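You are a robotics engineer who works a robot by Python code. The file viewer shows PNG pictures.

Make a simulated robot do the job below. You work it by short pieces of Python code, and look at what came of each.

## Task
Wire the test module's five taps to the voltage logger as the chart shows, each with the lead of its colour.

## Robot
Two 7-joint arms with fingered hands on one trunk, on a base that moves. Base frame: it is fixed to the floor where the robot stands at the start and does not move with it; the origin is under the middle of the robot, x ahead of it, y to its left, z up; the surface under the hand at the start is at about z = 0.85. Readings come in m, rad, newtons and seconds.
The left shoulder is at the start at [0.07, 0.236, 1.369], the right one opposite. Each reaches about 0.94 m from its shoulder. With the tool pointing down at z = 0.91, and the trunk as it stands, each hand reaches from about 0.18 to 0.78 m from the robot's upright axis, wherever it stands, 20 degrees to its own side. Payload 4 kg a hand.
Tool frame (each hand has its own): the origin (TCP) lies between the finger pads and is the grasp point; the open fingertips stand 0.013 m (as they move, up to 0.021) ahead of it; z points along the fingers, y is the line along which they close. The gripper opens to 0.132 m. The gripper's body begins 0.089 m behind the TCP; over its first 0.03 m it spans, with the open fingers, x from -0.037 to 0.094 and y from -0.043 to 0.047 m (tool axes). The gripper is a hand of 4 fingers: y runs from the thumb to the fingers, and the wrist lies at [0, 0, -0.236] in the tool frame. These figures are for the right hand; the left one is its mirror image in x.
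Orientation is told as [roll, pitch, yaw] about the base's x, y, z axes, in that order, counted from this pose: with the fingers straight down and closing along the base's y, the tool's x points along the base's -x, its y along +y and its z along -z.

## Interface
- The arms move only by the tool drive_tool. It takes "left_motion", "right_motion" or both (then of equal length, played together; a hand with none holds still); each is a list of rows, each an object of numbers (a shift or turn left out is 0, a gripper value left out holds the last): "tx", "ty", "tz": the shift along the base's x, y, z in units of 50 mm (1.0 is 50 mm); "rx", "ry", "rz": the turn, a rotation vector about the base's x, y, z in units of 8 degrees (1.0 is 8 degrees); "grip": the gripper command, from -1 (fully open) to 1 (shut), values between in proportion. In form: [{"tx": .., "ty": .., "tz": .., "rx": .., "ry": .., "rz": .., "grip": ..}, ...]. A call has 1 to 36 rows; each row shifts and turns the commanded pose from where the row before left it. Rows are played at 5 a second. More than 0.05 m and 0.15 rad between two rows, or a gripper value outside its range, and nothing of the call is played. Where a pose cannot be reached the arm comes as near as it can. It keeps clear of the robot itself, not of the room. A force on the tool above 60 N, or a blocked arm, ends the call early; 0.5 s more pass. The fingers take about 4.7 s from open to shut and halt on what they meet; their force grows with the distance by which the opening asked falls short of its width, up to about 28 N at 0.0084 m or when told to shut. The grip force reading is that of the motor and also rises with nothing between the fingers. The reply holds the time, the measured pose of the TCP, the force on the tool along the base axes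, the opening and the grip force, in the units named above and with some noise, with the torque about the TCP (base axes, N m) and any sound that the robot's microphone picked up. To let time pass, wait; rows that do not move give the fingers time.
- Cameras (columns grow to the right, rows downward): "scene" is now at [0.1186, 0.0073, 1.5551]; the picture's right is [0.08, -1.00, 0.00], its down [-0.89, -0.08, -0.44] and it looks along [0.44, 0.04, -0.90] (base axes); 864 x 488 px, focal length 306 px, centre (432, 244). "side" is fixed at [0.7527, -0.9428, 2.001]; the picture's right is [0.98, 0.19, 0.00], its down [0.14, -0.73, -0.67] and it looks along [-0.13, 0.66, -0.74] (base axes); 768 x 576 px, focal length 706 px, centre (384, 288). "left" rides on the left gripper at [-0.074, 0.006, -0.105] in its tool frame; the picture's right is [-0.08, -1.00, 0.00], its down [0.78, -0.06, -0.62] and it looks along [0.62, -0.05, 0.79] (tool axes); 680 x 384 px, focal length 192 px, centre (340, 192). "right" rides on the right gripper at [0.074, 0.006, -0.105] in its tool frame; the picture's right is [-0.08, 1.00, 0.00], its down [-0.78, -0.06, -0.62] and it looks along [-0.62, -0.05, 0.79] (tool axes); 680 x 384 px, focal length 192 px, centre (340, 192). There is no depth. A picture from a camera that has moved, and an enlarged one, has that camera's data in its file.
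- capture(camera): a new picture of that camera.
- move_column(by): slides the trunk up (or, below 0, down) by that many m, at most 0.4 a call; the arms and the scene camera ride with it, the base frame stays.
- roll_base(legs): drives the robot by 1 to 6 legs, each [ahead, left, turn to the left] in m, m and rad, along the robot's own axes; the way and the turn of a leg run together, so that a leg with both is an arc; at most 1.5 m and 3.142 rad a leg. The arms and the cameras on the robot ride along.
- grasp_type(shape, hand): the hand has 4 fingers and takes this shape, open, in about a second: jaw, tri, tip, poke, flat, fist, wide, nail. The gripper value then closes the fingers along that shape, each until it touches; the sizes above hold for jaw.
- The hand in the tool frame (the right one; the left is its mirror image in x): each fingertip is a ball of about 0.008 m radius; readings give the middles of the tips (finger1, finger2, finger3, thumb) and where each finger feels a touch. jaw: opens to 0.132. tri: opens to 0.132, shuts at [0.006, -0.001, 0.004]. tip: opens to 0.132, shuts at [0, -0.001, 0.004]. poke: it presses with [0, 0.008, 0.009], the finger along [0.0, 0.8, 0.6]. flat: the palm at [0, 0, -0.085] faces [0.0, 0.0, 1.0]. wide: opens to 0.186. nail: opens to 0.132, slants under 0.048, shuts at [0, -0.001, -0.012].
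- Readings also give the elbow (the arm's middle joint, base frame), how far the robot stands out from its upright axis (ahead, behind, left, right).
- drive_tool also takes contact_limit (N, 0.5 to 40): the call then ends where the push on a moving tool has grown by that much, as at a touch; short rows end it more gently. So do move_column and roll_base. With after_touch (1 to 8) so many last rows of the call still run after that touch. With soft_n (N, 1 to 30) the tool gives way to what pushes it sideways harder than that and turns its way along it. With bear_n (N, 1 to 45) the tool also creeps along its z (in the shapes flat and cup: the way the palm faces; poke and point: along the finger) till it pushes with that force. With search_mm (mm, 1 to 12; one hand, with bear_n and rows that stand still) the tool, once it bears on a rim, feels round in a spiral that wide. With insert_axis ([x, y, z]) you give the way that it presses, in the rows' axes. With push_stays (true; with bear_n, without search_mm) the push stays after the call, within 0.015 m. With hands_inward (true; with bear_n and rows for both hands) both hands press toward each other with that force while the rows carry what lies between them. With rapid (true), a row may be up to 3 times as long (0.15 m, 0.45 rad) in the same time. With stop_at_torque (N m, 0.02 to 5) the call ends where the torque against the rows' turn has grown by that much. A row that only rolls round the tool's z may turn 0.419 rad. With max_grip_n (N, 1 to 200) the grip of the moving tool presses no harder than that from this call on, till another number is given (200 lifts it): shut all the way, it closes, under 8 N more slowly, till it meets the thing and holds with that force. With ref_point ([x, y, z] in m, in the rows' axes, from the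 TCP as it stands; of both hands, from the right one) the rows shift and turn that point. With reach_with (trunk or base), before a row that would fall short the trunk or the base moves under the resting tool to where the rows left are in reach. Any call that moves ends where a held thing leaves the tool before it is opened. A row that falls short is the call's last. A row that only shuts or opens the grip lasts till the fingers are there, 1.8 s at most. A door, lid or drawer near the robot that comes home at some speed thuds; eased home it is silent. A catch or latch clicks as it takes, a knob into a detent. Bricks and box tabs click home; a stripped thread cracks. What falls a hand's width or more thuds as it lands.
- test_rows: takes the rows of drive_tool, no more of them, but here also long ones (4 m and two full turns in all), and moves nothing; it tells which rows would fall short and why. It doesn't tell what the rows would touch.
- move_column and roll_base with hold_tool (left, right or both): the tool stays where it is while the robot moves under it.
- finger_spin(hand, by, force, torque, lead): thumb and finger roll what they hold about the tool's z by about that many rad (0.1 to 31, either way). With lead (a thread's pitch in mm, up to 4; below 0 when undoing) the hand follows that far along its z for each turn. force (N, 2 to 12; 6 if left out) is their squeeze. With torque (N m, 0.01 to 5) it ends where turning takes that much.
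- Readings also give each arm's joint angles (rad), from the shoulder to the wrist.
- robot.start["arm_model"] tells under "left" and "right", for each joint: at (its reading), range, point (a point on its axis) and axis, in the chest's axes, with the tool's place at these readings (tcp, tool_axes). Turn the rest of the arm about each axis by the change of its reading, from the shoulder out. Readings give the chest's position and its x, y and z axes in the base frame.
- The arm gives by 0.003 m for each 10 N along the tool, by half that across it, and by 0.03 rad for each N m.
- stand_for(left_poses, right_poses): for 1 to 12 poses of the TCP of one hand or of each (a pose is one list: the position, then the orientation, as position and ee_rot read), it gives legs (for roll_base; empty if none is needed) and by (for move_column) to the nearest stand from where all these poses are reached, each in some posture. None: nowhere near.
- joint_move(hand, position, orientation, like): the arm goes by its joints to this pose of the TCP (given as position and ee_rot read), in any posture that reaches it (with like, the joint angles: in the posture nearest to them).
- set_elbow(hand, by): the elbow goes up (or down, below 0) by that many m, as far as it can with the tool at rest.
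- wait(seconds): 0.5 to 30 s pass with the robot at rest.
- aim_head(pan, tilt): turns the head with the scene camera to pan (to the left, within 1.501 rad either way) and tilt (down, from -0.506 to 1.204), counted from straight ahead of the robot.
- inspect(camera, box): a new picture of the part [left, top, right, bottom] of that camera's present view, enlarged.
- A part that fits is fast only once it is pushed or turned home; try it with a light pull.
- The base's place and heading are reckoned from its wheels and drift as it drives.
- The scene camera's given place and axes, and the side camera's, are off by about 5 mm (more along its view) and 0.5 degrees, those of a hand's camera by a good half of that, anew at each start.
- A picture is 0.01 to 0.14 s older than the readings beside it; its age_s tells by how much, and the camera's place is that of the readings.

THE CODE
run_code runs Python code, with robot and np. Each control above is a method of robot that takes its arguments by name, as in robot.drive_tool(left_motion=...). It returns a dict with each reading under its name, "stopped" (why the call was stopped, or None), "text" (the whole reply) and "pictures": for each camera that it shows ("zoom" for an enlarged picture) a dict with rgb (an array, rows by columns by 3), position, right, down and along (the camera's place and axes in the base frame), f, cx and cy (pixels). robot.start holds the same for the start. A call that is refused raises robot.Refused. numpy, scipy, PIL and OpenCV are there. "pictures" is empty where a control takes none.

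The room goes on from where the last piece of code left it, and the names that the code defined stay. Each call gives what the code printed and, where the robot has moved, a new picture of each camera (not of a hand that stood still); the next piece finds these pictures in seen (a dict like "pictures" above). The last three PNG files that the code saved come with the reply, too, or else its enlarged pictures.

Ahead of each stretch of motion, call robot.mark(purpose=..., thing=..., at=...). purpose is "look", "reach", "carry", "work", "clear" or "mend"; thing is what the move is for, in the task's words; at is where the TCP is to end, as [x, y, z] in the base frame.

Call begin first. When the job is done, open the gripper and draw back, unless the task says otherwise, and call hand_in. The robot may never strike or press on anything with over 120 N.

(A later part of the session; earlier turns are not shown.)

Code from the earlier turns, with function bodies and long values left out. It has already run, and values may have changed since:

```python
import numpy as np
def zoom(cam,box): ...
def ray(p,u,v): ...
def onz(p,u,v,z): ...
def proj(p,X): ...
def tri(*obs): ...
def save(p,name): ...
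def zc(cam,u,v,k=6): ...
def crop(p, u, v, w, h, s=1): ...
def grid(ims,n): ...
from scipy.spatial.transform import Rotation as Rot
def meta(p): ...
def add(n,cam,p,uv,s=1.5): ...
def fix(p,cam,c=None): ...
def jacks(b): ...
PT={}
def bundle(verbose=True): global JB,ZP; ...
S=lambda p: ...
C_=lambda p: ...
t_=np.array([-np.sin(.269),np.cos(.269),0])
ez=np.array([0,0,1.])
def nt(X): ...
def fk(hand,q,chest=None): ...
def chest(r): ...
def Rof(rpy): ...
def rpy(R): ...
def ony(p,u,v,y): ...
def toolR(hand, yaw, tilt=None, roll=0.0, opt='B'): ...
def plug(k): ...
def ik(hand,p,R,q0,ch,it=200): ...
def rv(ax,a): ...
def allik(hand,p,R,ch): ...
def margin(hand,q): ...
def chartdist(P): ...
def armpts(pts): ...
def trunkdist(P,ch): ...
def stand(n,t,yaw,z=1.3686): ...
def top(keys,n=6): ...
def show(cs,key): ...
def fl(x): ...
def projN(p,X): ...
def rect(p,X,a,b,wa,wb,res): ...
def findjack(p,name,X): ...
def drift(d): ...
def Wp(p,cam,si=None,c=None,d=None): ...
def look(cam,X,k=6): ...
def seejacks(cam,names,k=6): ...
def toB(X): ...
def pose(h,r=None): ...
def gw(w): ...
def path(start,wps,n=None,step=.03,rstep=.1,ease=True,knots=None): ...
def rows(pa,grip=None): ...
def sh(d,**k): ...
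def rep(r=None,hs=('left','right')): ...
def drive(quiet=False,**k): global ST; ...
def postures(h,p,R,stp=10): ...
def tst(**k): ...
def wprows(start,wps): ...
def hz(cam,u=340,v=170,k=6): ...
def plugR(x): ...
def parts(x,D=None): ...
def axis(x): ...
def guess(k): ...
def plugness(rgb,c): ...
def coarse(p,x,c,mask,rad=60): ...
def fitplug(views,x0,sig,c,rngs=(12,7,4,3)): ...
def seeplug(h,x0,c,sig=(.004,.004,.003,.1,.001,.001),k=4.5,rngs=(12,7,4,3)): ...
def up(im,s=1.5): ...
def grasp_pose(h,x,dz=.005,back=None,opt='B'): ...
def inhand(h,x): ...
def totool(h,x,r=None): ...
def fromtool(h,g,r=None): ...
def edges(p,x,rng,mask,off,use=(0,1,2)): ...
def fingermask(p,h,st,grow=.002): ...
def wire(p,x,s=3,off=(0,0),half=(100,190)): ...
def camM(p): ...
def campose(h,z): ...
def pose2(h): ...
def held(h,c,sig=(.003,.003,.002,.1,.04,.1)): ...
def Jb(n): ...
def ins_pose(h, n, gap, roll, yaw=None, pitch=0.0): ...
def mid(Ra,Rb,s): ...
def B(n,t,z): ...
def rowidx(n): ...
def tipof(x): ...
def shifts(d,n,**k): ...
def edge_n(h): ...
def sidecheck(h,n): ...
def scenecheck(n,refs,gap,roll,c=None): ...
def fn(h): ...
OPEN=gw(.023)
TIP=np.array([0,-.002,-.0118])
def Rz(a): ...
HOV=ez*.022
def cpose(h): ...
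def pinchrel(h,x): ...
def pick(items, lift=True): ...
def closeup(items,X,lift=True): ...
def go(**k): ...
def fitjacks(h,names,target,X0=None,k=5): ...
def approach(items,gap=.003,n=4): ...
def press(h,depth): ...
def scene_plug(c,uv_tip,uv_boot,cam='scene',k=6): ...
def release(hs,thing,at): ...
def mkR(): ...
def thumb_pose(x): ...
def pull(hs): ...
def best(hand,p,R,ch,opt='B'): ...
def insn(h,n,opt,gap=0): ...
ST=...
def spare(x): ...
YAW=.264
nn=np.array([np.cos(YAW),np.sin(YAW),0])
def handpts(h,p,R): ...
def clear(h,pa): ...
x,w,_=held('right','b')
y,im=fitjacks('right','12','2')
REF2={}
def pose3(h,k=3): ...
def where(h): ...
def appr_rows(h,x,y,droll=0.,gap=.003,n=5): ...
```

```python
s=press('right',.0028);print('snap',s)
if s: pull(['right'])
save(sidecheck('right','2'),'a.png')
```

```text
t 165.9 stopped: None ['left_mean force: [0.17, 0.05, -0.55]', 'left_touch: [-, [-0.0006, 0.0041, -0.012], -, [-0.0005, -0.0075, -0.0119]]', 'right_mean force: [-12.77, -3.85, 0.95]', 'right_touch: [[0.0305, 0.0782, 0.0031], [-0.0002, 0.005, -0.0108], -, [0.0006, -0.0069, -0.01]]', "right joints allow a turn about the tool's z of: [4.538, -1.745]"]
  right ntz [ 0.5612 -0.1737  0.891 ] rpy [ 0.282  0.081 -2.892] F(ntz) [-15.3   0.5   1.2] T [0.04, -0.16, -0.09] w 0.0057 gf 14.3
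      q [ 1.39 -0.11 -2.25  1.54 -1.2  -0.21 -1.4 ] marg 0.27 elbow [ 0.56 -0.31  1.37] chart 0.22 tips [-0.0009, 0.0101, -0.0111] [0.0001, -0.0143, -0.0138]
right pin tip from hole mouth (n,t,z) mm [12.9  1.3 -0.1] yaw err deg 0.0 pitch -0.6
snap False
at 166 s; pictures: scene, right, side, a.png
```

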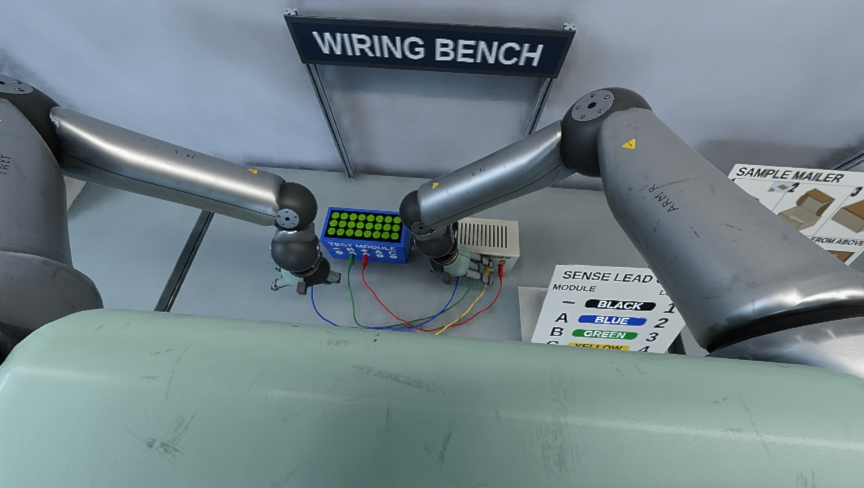

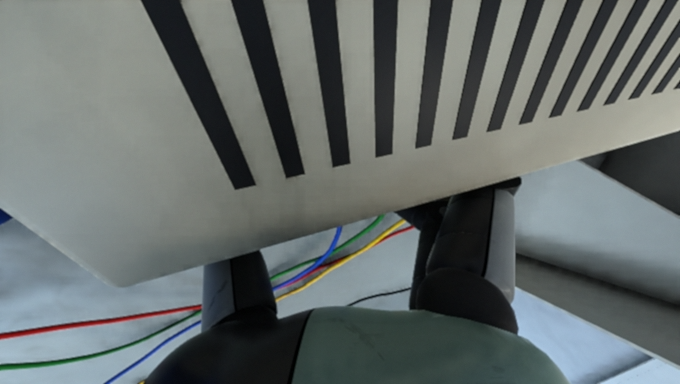

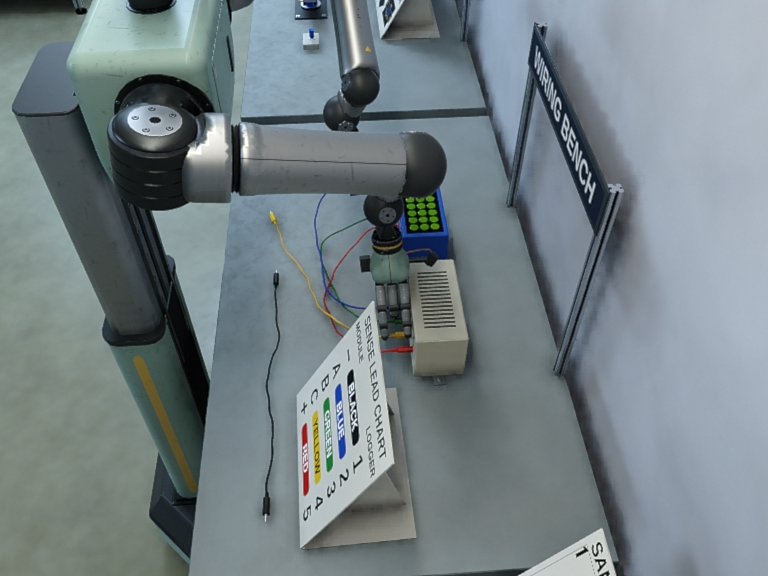

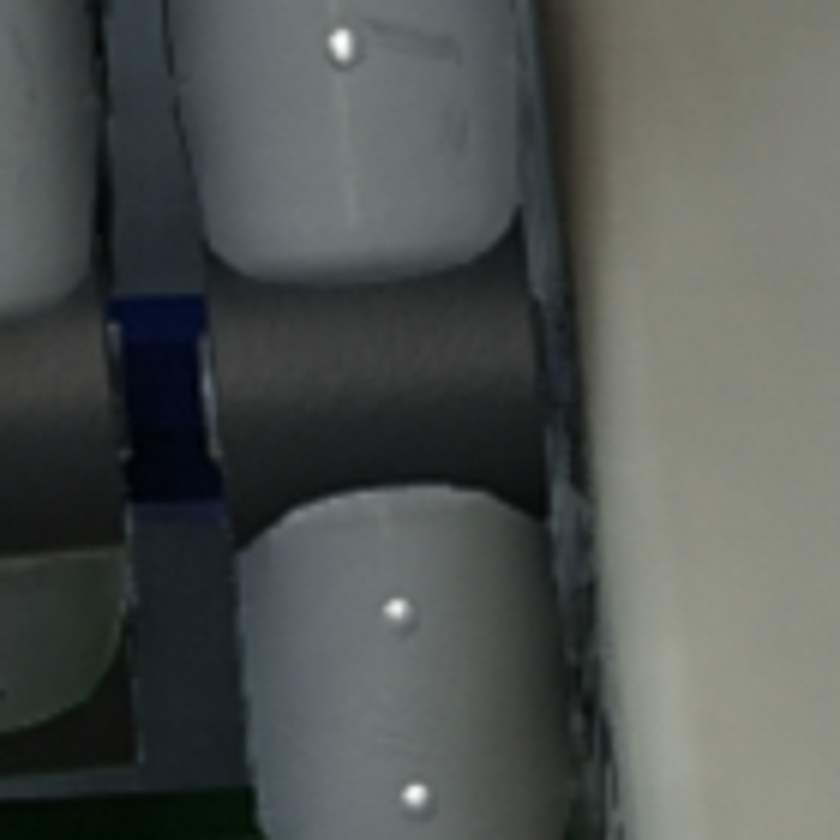

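```python
r=sh(nn*.0005);r['rz']=-.6/8
drive(right_motion=[r]*3+[{},{}],contact_limit=8);where('right');s='snap' in ST['text'];print('snap',s)
print(ST['right_fingertips'])
save(sidecheck('right','2'),'a.png')
```

```text
t 167.1 stopped: None ['left_mean force: [-0.33, 0.36, -0.26]', 'left_touch: [-, [0.0, 0.0036, -0.0107], -, [-0.0001, -0.0075, -0.0122]]', 'right_mean force: [-12.74, -3.24, 1.02]', 'right_touch: [[0.0298, 0.0772, 0.0029], [-0.0001, 0.0048, -0.0104], -, [-0.0001, -0.0072, -0.0106]]', "right joints allow a turn about the tool's z of: [4.538, -1.745]", 'heard: snap']
  right ntz [ 0.5634 -0.1723  0.8921] rpy [ 0.28   0.084 -2.922] F(ntz) [-13.8   0.4   1.1] T [0.06, -0.21, -0.17] w 0.0056 gf 13.8
      q [ 1.39 -0.1  -2.25  1.53 -1.2  -0.2  -1.38] marg 0.26 elbow [ 0.57 -0.31  1.37] chart 0.221 tips [-0.0009, 0.0101, -0.0111] [0.0001, -0.0143, -0.0138]
right pin tip from hole mouth (n,t,z) mm [14.8  1.6  0.6] yaw err deg -1.7 pitch -0.3
snap True
[[0.0227, 0.078, 0.0043], [-0.0009, 0.0101, -0.0111], [-0.0232, 0.0769, 0.0043], [0.0001, -0.0143, -0.0138]]
at 167 s; pictures: scene, side, a.png
```

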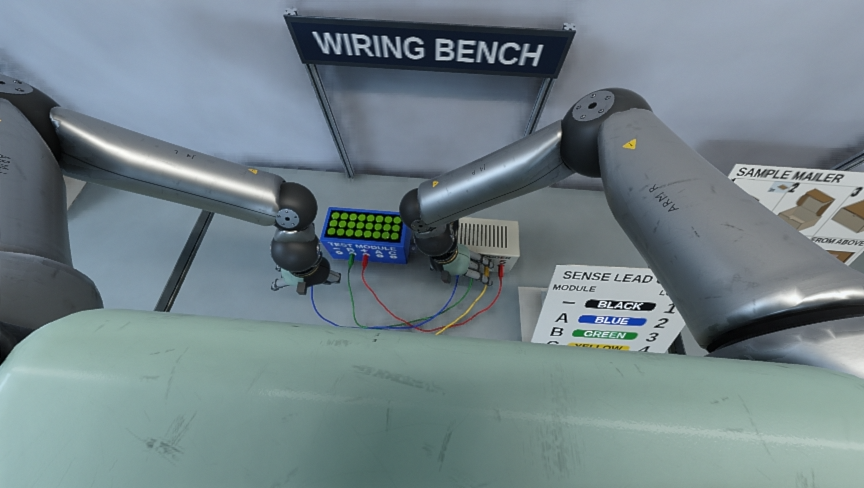

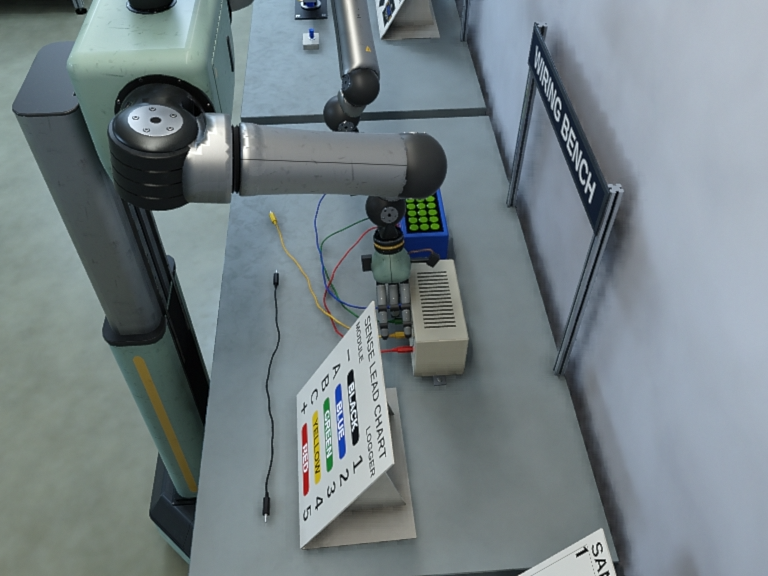

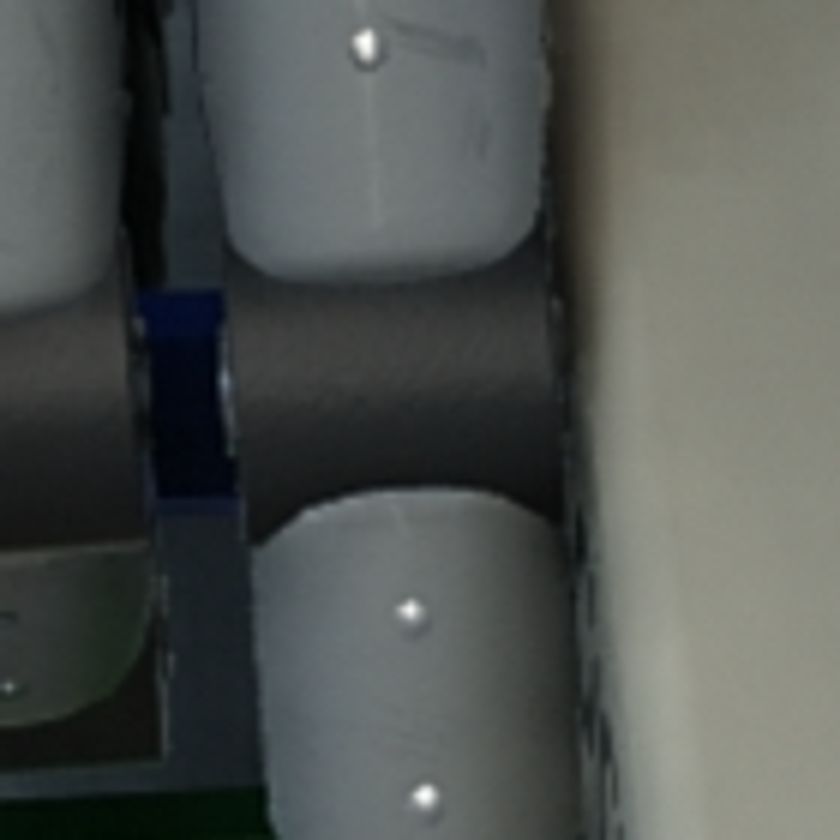

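```python
drive(right_motion=[sh(-nn*.0098/3)]*3+[{},{}]);where('right')
save(sidecheck('right','2'),'a.png')
```

```text
t 168.2 stopped: None ['left_mean force: [-0.18, 0.18, -0.11]', 'left_touch: [-, [0.0001, 0.0036, -0.0109], -, [0.0001, -0.0081, -0.0112]]', 'right_mean force: [3.1, 1.23, -0.06]', 'right_touch: [-, [-0.0006, 0.0047, -0.0105], -, [0.0003, -0.0067, -0.011]]', "right joints allow a turn about the tool's z of: [4.363, -1.745]"]
  right ntz [ 0.5604 -0.174   0.8916] rpy [ 0.28   0.086 -2.922] F(ntz) [ 3.8  0.3 -1.7] T [-0.01, 0.06, -0.01] w 0.0052 gf 13.7
      q [ 1.39 -0.1  -2.24  1.55 -1.21 -0.21 -1.36] marg 0.26 elbow [ 0.57 -0.31  1.37] chart 0.222 tips [-0.0003, 0.0098, -0.0098] [0.0001, -0.0143, -0.0138]
right pin tip from hole mouth (n,t,z) mm [12.4 -0.1  0.9] yaw err deg -1.7 pitch -0.2
at 168 s; pictures: scene, side, a.png
```

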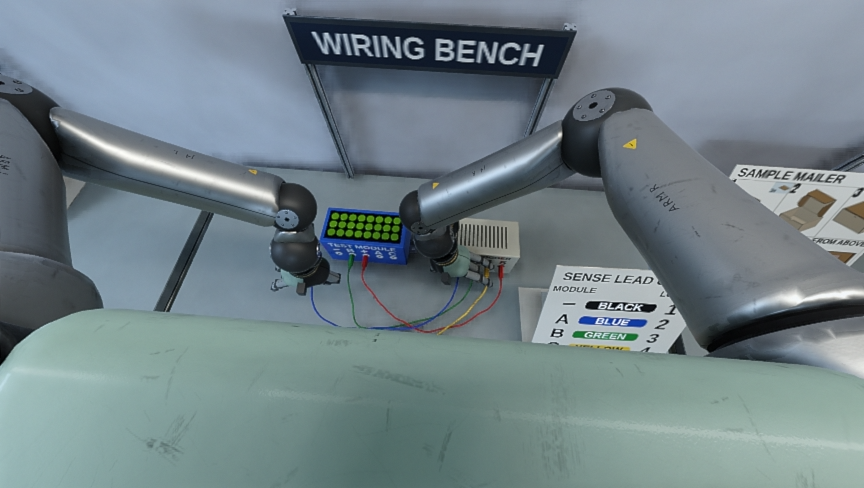

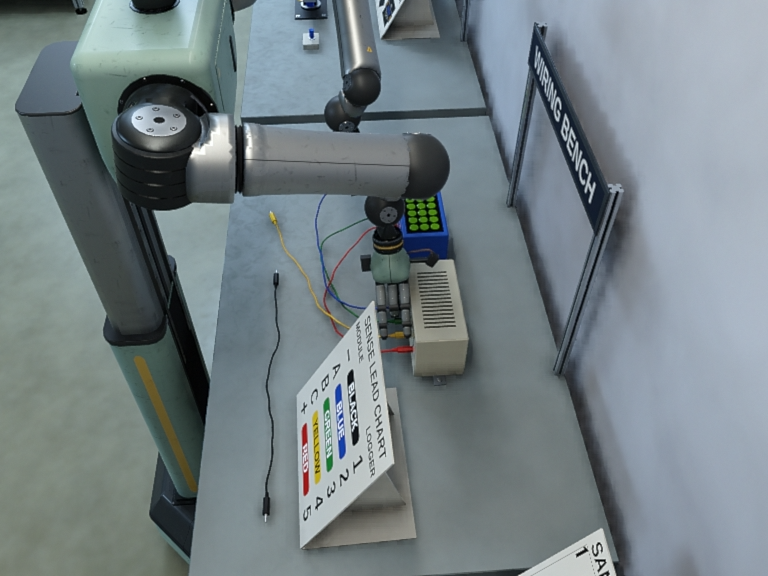

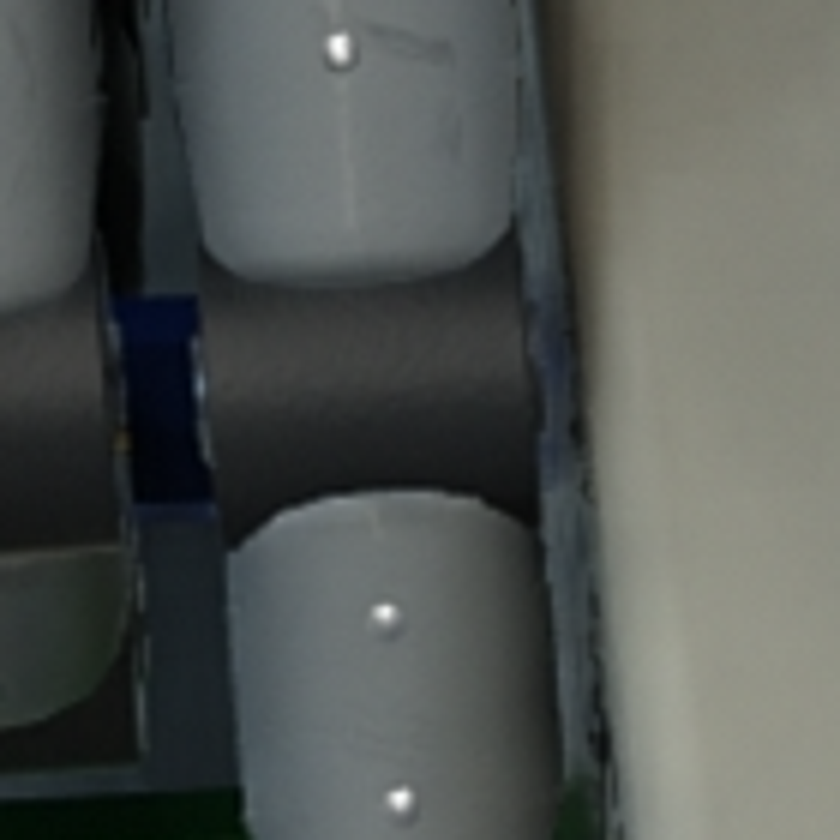

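```python
xk=guess('kR');print(nt(xk[:3]),np.degrees(xk[3:]),HOV,OPEN,TIP)
pk,Rk=grasp_pose('right',xk,opt='B');print(nt(pk),np.round(np.array([nt(Rk[:,i]) for i in range(3)]),2))
print('chart clearance at grasp',np.round(chartdist(handpts('right',pk,Rk)),3))
o,R=cpose('right');o=o+nn*.001
p1=o-R[:,2]*.023-nn*.004
wp=[(p1,R),(B(.51,-.17,.95),R),(B(.40,-.175,.975),mid(R,Rk,.15)),(B(.29,-.23,.975),mid(R,Rk,.5)),(B(.275,-.40,.96),mid(R,Rk,.9)),(pk+HOV,Rk)]
pr=path((o,R),wp,n=30,knots=[0,.09,.22,.40,.58,.78,1]);print(clear('right',pr))
print(robot.test_rows(right_motion=rows(pr))['text'])
save(zoom('side',[200,430,360,550])['rgb'],'a.png')
```

```text
[ 0.3075 -0.5773  0.8533] [-74.7937   0.       0.    ] [0.    0.    0.022] 0.6515151515151516 [ 0.     -0.002  -0.0118]
[ 0.3051 -0.5529  0.8473] [[-0.09 -0.99  0.07]
 [-1.    0.09  0.03]
 [-0.04 -0.07 -1.  ]]
chart clearance at grasp [0.115 0.119 0.109 0.162 0.157 0.01  0.143 0.134 0.064 0.055 0.064]
[0.122 0.122 0.12  0.117 0.113 0.107 0.097 0.086 0.077 0.072 0.071 0.064
 0.069 0.083 0.11  0.138 0.137 0.133 0.126 0.121 0.099 0.093 0.091 0.087
 0.08  0.071 0.061 0.05  0.04  0.03  0.021]
right hand would fall short: row 15, 16, 17 (row 15: the arm would meet the robot's body; short by 0.028 m and 0.105 rad; another posture of the arm reaches the last pose; with reach_with the robot looks for a place from which the rows are in reach)
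right fingertips at the last pose, as now bent (base frame): [[0.367, -0.489, 0.868], [0.43, -0.453, 0.878], [0.36, -0.444, 0.865], [0.454, -0.449, 0.88]]
at 168 s; pictures: scene, side, a.png
```

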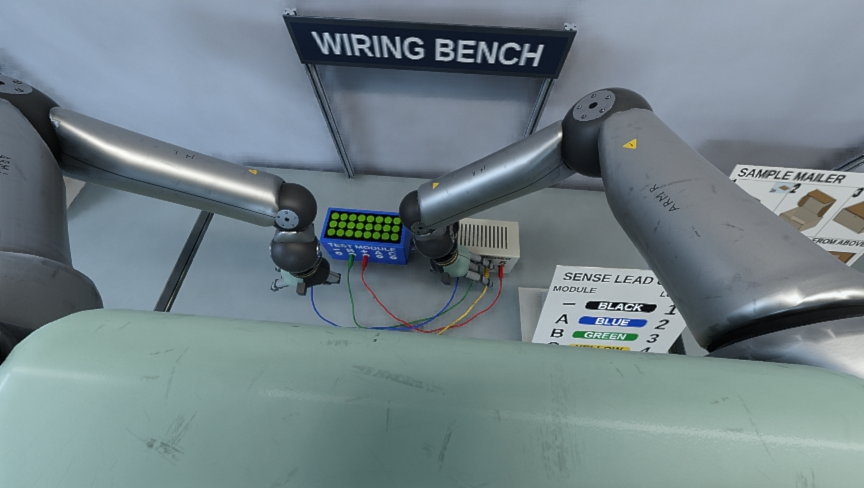

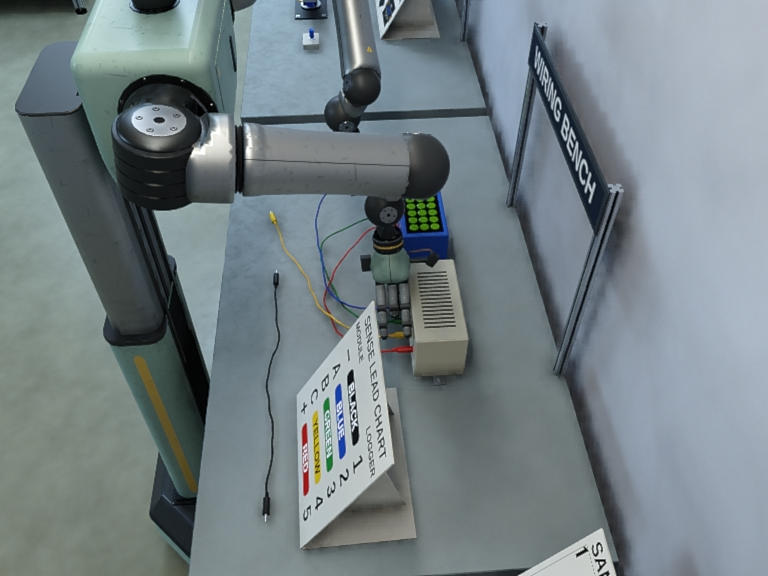

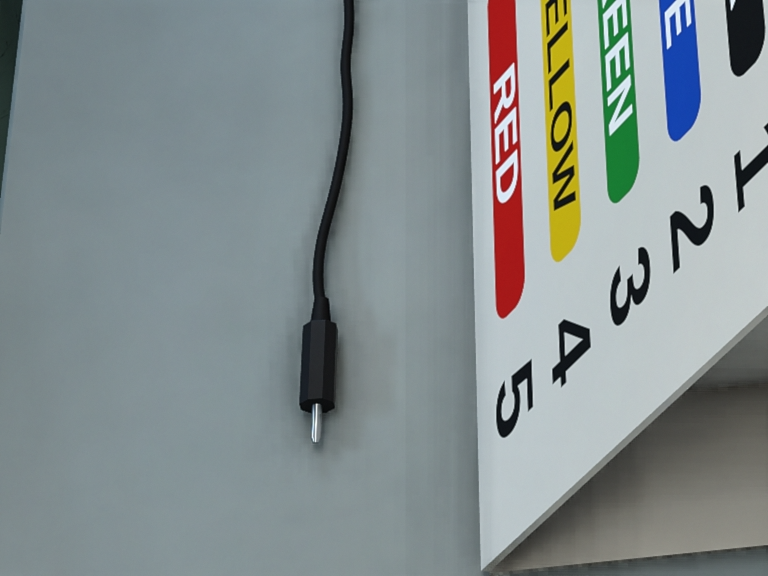

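```python
z=fix(zoom('side',[200,430,360,550]),'side')
for uv in[(481,570),(467,5),(317,443),(321,298)]: print(uv,nt(onz(z,*uv,.854 if uv[0]<400 else .849)))
for nmid in(.33,.35,.37):
    wp=[(p1,R),(B(.51,-.17,.95),R),(B(.43,-.18,.98),mid(R,Rk,.15)),(B(nmid+.005,-.24,.99),mid(R,Rk,.55)),(B(nmid-.025,-.40,.975),mid(R,Rk,.92)),(pk+HOV,Rk)]
    pr=path((o,R),wp,n=30,knots=[0,.09,.22,.38,.58,.78,1]);print(nmid,clear('right',pr))
    tst(right_motion=rows(pr))
tl=ins_pose('left','A',.044,-16.5,yaw=YAW+np.radians(.5));sl=cpose('left')
pl=path(sl,[(B(.495,.06,.94),tl[1]),tl],n=10);tst(left_motion=rows(pl)+[sh(nn*.03)]*2+[sh(-t_*.036)])
```

```text
(481, 570) [ 0.371  -0.6388  0.849 ]
(467, 5) [ 0.3635 -0.4166  0.849 ]
(317, 443) [ 0.3136 -0.5917  0.854 ]
(321, 298) [ 0.3127 -0.5371  0.854 ]
0.33 [0.122 0.122 0.12  0.117 0.113 0.107 0.097 0.086 0.077 0.072 0.07  0.059
 0.059 0.071 0.094 0.111 0.109 0.102 0.095 0.092 0.072 0.071 0.072 0.071
 0.067 0.061 0.053 0.045 0.036 0.028 0.021]
right hand would fall short: row 19, 20, 21, 22, 23 (row 19: joint 4, 5 at its end (1 is at the shoulder); short by 0.018 m and 0.052 rad; another posture of the arm reaches the last pose; with reach_with the robot looks for a place from which the rows are in reach)
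right fingertips at the last pose, as now bent (base frame): [[0.367, -0.489, 0.868], [0.43, -0.453, 0.878], [0.359, -0.444, 0.865], [0.453, -0.449, 0.88]]
0.35 [0.122 0.122 0.12  0.117 0.113 0.107 0.097 0.086 0.077 0.072 0.07  0.06
 0.059 0.068 0.087 0.104 0.097 0.089 0.079 0.08  0.055 0.053 0.055 0.055
 0.053 0.049 0.043 0.038 0.032 0.026 0.021]
right hand would fall short: row 20, 21, 22, 23 (row 20: joint 4, 5 at its end (1 is at the shoulder); short by 0.035 m and 0.122 rad; another posture of the arm reaches the last pose; with reach_with the robot looks for a place from which the rows are in reach)
right fingertips at the last pose, as now bent (base frame): [[0.367, -0.489, 0.868], [0.43, -0.453, 0.878], [0.36, -0.444, 0.865], [0.454, -0.449, 0.88]]
0.37 [0.122 0.122 0.12  0.117 0.113 0.107 0.097 0.086 0.077 0.072 0.069 0.06
 0.059 0.066 0.08  0.097 0.085 0.077 0.064 0.061 0.039 0.034 0.038 0.04
 0.04  0.038 0.035 0.031 0.028 0.024 0.021]
right hand would fall short: row 21, 22 (row 21: joint 4, 5 at its end (1 is at the shoulder); short by 0.035 m and 0.122 rad; another posture of the arm reaches the last pose; with reach_with the robot looks for a place from which the rows are in reach)
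right fingertips at the last pose, as now bent (base frame): [[0.367, -0.489, 0.868], [0.43, -0.453, 0.878], [0.359, -0.444, 0.865], [0.453, -0.449, 0.88]]
left hand would fall short: row 5, 6, 7, 8, 9, 10, 13 (row 5: the arm would meet the other arm; short by 0.007 m and 0.0 rad; the last pose is in reach with the trunk moved by -0.35 m; with reach_with the robot looks for a place from which the rows are in reach)
left fingertips at the last pose, as now bent (base frame): [[0.54, 0.233, 0.911], [0.54, 0.161, 0.904], [0.496, 0.221, 0.908], [0.548, 0.138, 0.899]]
at 168 s; pictures: scene, side, 623_zoom.png
```

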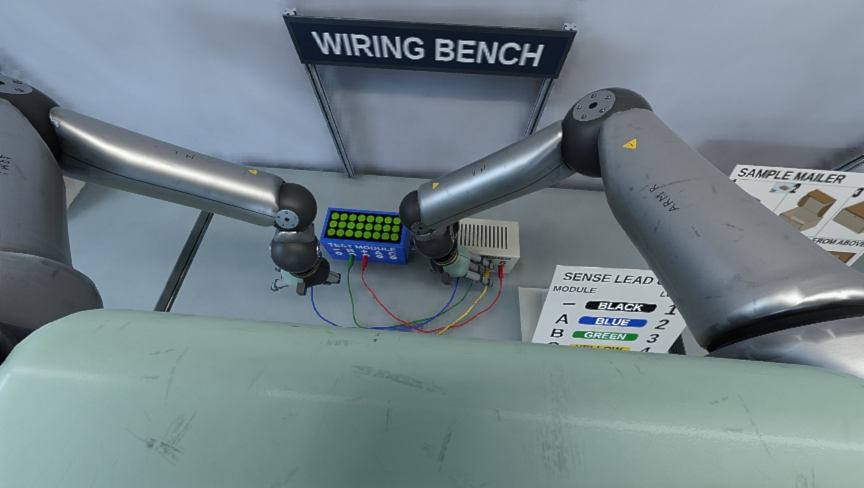

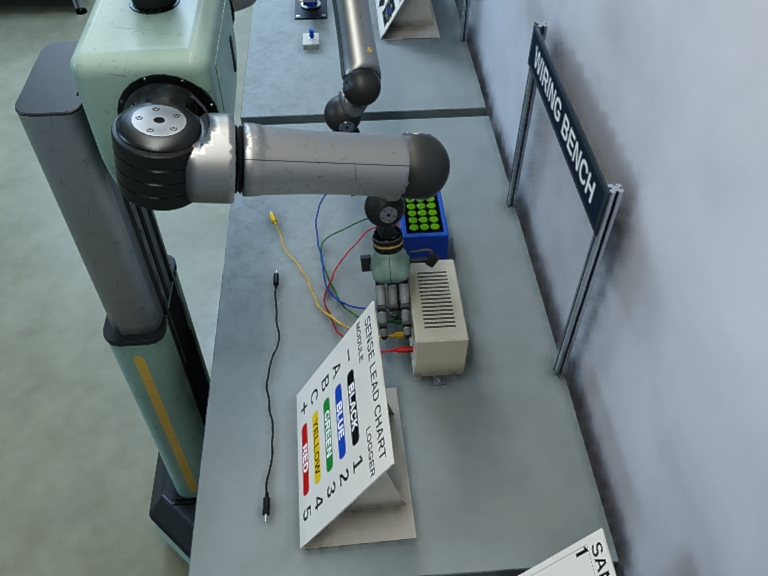

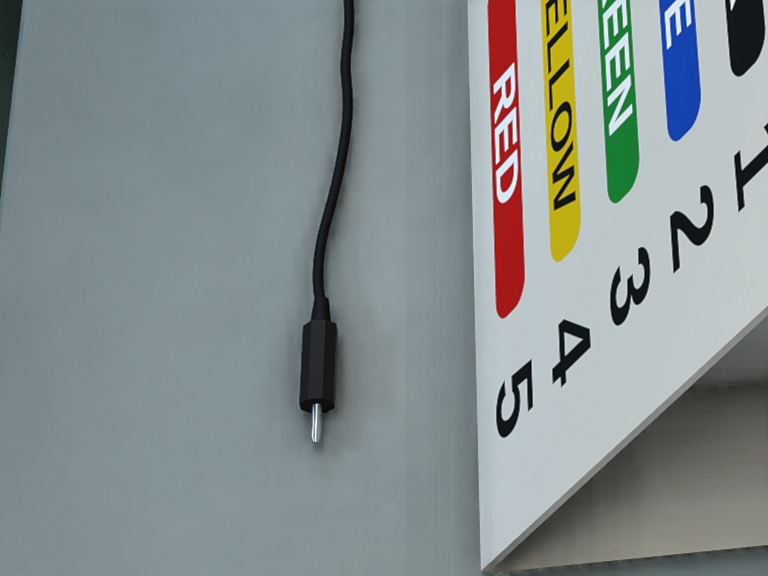

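```python
pw=B(.40,-.235,.98)
ok=release(['right'],'blue plug in logger input 2',pw);print(ok)
if ok:
    o,R=cpose('right');p1=o-R[:,2]*.023-nn*.005
    pr=path((o,R),[(p1,R),(B(.51,-.17,.95),R),(pw,mid(R,Rk,.5))],n=14,knots=[0,.17,.42,1]);print(clear('right',pr))
    sl=cpose('left');pl=path(sl,[(B(.495,.065,.937),tl[1]),tl],n=9,knots=[0,.6,1])
    rr=rows(pr);rl=rows(pl)
    if go(right_motion=rr[:8]):
        robot.mark(purpose='carry',thing='blue lead to tap A',at=fl(tl[0]))
        go(right_motion=rr[8:]+[{}]*3,left_motion=rl)
```

```text
t 170.0 stopped: None ['left_mean force: [0.15, 0.38, -0.61]', 'left_touch: [-, [0.0001, 0.0037, -0.0118], -, [0.0011, -0.0086, -0.0114]]', 'right_mean force: [-0.18, 0.52, -0.13]', "right joints allow a turn about the tool's z of: [4.363, -1.745]"]
  right ntz [ 0.5598 -0.1742  0.8926] rpy [ 0.28   0.084 -2.922] F(ntz) [ 0.1  0.1 -1. ] T [0.01, 0.01, -0.02] w 0.0241 gf 0.1
      q [ 1.39 -0.1  -2.24  1.55 -1.21 -0.21 -1.37] marg 0.26 elbow [ 0.57 -0.31  1.37] chart 0.222 tips [0.0004, 0.0196, -0.0114] [0.0, -0.0222, -0.0132]
True
[0.122 0.121 0.118 0.113 0.103 0.09  0.078 0.072 0.062 0.047 0.046 0.056
 0.07  0.066 0.062]
t 172.1 stopped: None ['left_touch: [-, [-0.0006, 0.0035, -0.0116], -, [0.0002, -0.009, -0.0114]]', "right joints allow a turn about the tool's z of: [3.84, -2.269]"]
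  right ntz [ 0.4785 -0.1769  0.9601] rpy [0.246 0.118 3.124] F(ntz) [0.6 0.  0.5] T [-0.01, 0.0, 0.02] w 0.0234 gf 0.0
      q [ 1.52 -0.1  -2.18  1.94 -1.28 -0.18 -0.8 ] marg 0.19 elbow [ 0.58 -0.31  1.41] chart 0.234 tips [0.0004, 0.0196, -0.0114] [0.0002, -0.0211, -0.0118]
t 174.2 stopped: None ['left_touch: [-, [0.0, 0.0046, -0.0107], -, [-0.0004, -0.0086, -0.0125]]', "left joints allow a turn about the tool's z of: [1.745, -4.363]", "right joints allow a turn about the tool's z of: [3.142, -2.967]"]
  left ntz [0.5042 0.0407 0.8899] rpy [ 0.286 -0.088  0.314] F(ntz) [-0.4 -0.1 -0.4] T [0.0, 0.02, 0.04] w 0.0076 gf 7.6
      q [ 1.34  0.26 -2.24  1.91 -1.26 -0.5  -1.35] marg 0.2 elbow [0.56 0.17 1.35] chart 0.29 tips [0.0, 0.0101, -0.0108] [0.0004, -0.0146, -0.0133]
  right ntz [ 0.3997 -0.2344  0.9789] rpy [0.157 0.132 2.557] F(ntz) [ 0.  -0.6  0.4] T [0.0, -0.03, 0.01] w 0.0234 gf 0.0
      q [ 1.52  0.03 -2.21  2.27 -1.24 -0.3  -0.07] marg 0.22 elbow [ 0.58 -0.35  1.41] chart 0.208 tips [0.0004, 0.0196, -0.0114] [0.0002, -0.0211, -0.0118]
at 174 s; pictures: scene, right, left, side
```

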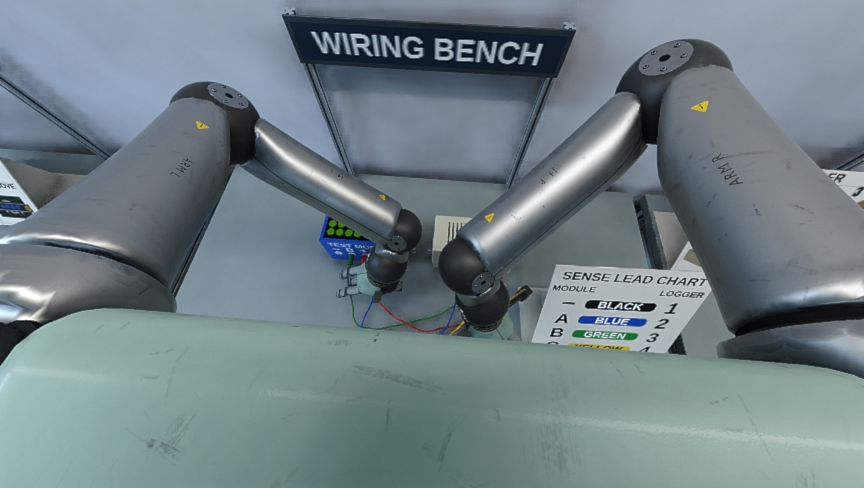

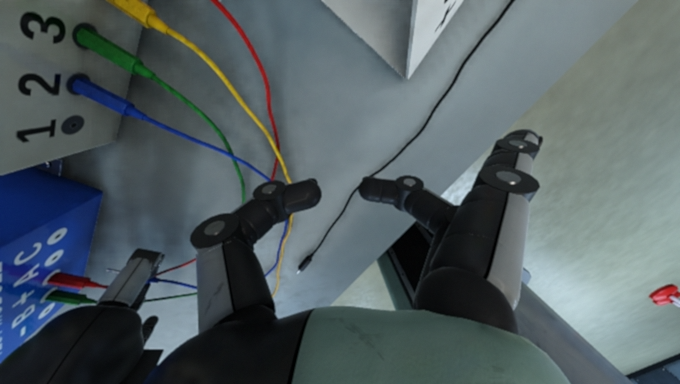

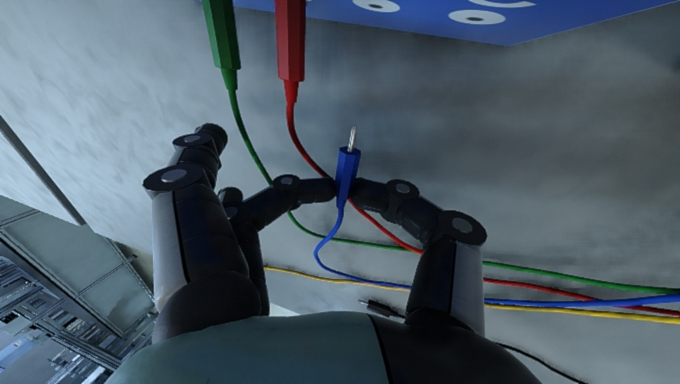

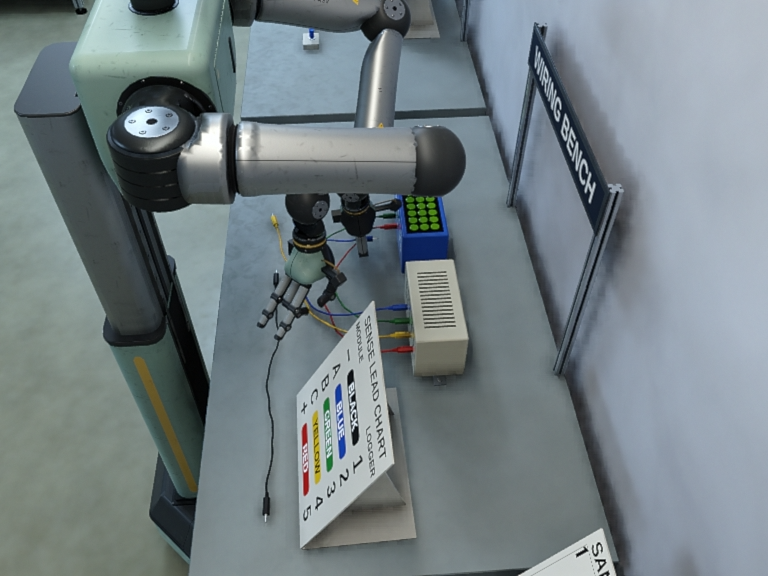

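```python
x,w,_=held('left','b');y,im=fitjacks('left','AC','A')
print('plug yaw,pitch',x[3:],'tip',nt(tipof(x)),'d',nt(y[:3]-tipof(x)))
save(w,'a.png');save(im,'b.png');save(sidecheck('left','2'),'c.png')
```

```text
left front ntz [0.5291 0.0362 0.8977] ypr deg [15.7 -0.1 14.3] d mm [-0.1  0.  -0.4] (0.24, [133])
   in tool: front [-0.0259 -0.0029 -0.0059] axis [-0.9951 -0.0651  0.0746] pinch in plug mm [-26.2  -1.    3.9]
left jack A ntz [0.5884 0.0366 0.8984] yaw 0.2658 bias 0.49 res 0.23 [49, 72]
plug yaw,pitch [ 0.2747 -0.0018  0.2495] tip [0.5431 0.0363 0.8977] d [0.0453 0.0003 0.0007]
at 174 s; pictures: a.png, b.png, c.png
```

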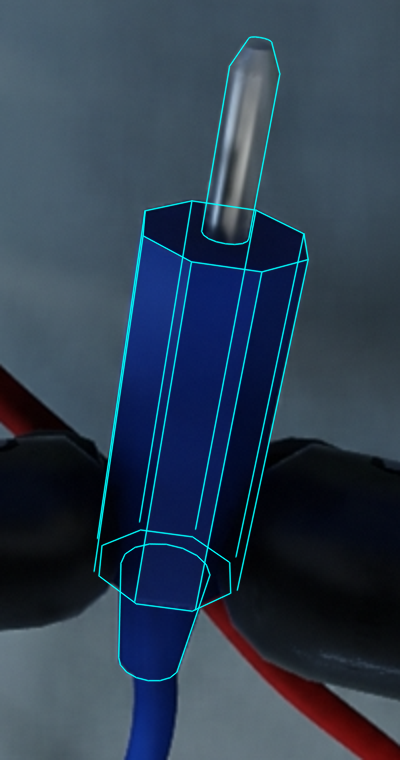

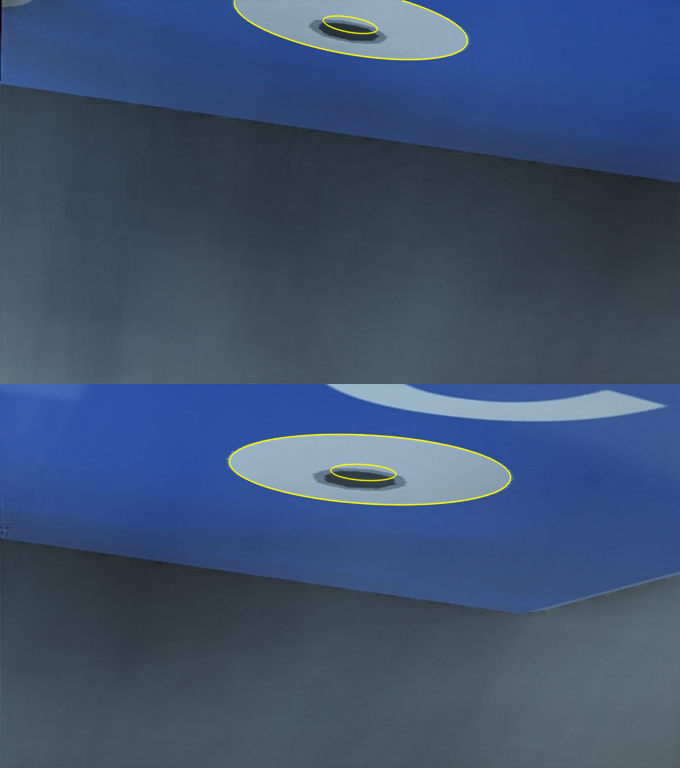

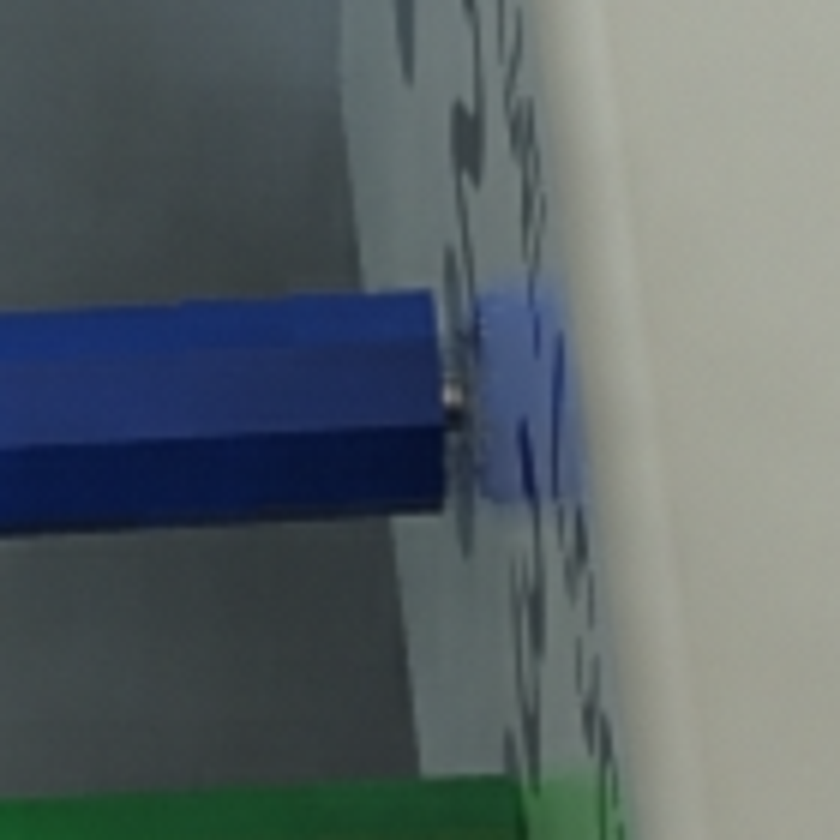

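```python
def sidecrop(n,s=3):
    z=look('side',PT['J'+n]);u,v=projN(S(z),PT['J'+n]);return crop(z,u-10,v,100,70,5)
save(grid([sidecrop(n) for n in '2345B+'],2),'a.png')
```

```text
at 174 s; pictures: a.png
```

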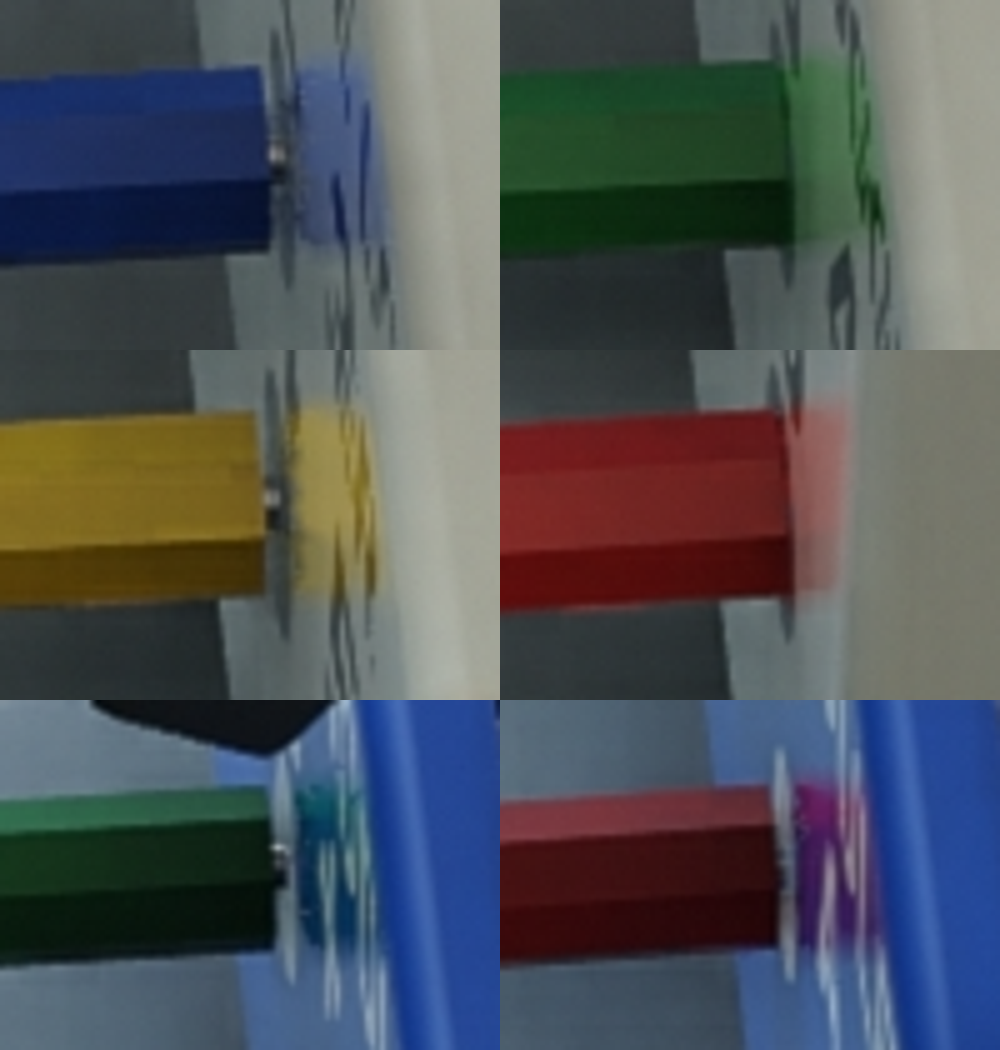

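```python
def appr_rows(h,x,y,droll=0.,dyaw=0.,gap=.003,n=5):
    o,R=pose2(h);oc,Rc=cpose(h);tt=Rc.T@(tipof(x)-oc);aa=Rc.T@axis(x);yy=o+R@(Rc.T@(y[:3]-oc));REF2[h]=(tt,yy,aa)
    a=R@aa;w=np.cross(a,Rot.from_rotvec(ez*np.radians(dyaw)).apply(nn));D=Rot.from_rotvec(-nn*np.radians(droll)).as_matrix()@Rot.from_rotvec(w).as_matrix()
    R1=D@R;p1=yy-nn*gap-R1@tt+ez*.0003*np.linalg.norm(yy-o-R@tt)/.04
    return rows(path((o,R),[(p1,R1)],n=n))
ok=go(left_motion=appr_rows('left',x,y,dyaw=1.));where('left')
save(sidecheck('left','A'),'a.png')
p=fix(robot.capture(camera='right')['pictures']['right'],'right');save(hz('right',*projN(p,y[:3]),6)['rgb'],'b.png')
```

```text
t 175.5 stopped: None ['left_touch: [-, [0.0006, 0.0044, -0.0116], -, [-0.0005, -0.0079, -0.0112]]', "left joints allow a turn about the tool's z of: [1.571, -4.538]"]
  left ntz [0.5467 0.0403 0.8909] rpy [ 0.286 -0.088  0.314] F(ntz) [0.7 0.6 0.2] T [-0.02, -0.03, 0.0] w 0.0076 gf 8.1
      q [ 1.36  0.27 -2.22  1.81 -1.23 -0.43 -1.48] marg 0.24 elbow [0.57 0.17 1.36] chart 0.296 tips [0.0, 0.0101, -0.0108] [0.0004, -0.0146, -0.0133]
left pin tip from hole mouth (n,t,z) mm [-2.5 -0.7  0.3] yaw err deg 0.5 pitch -0.2
at 176 s; pictures: scene, left, side, a.png, b.png
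```

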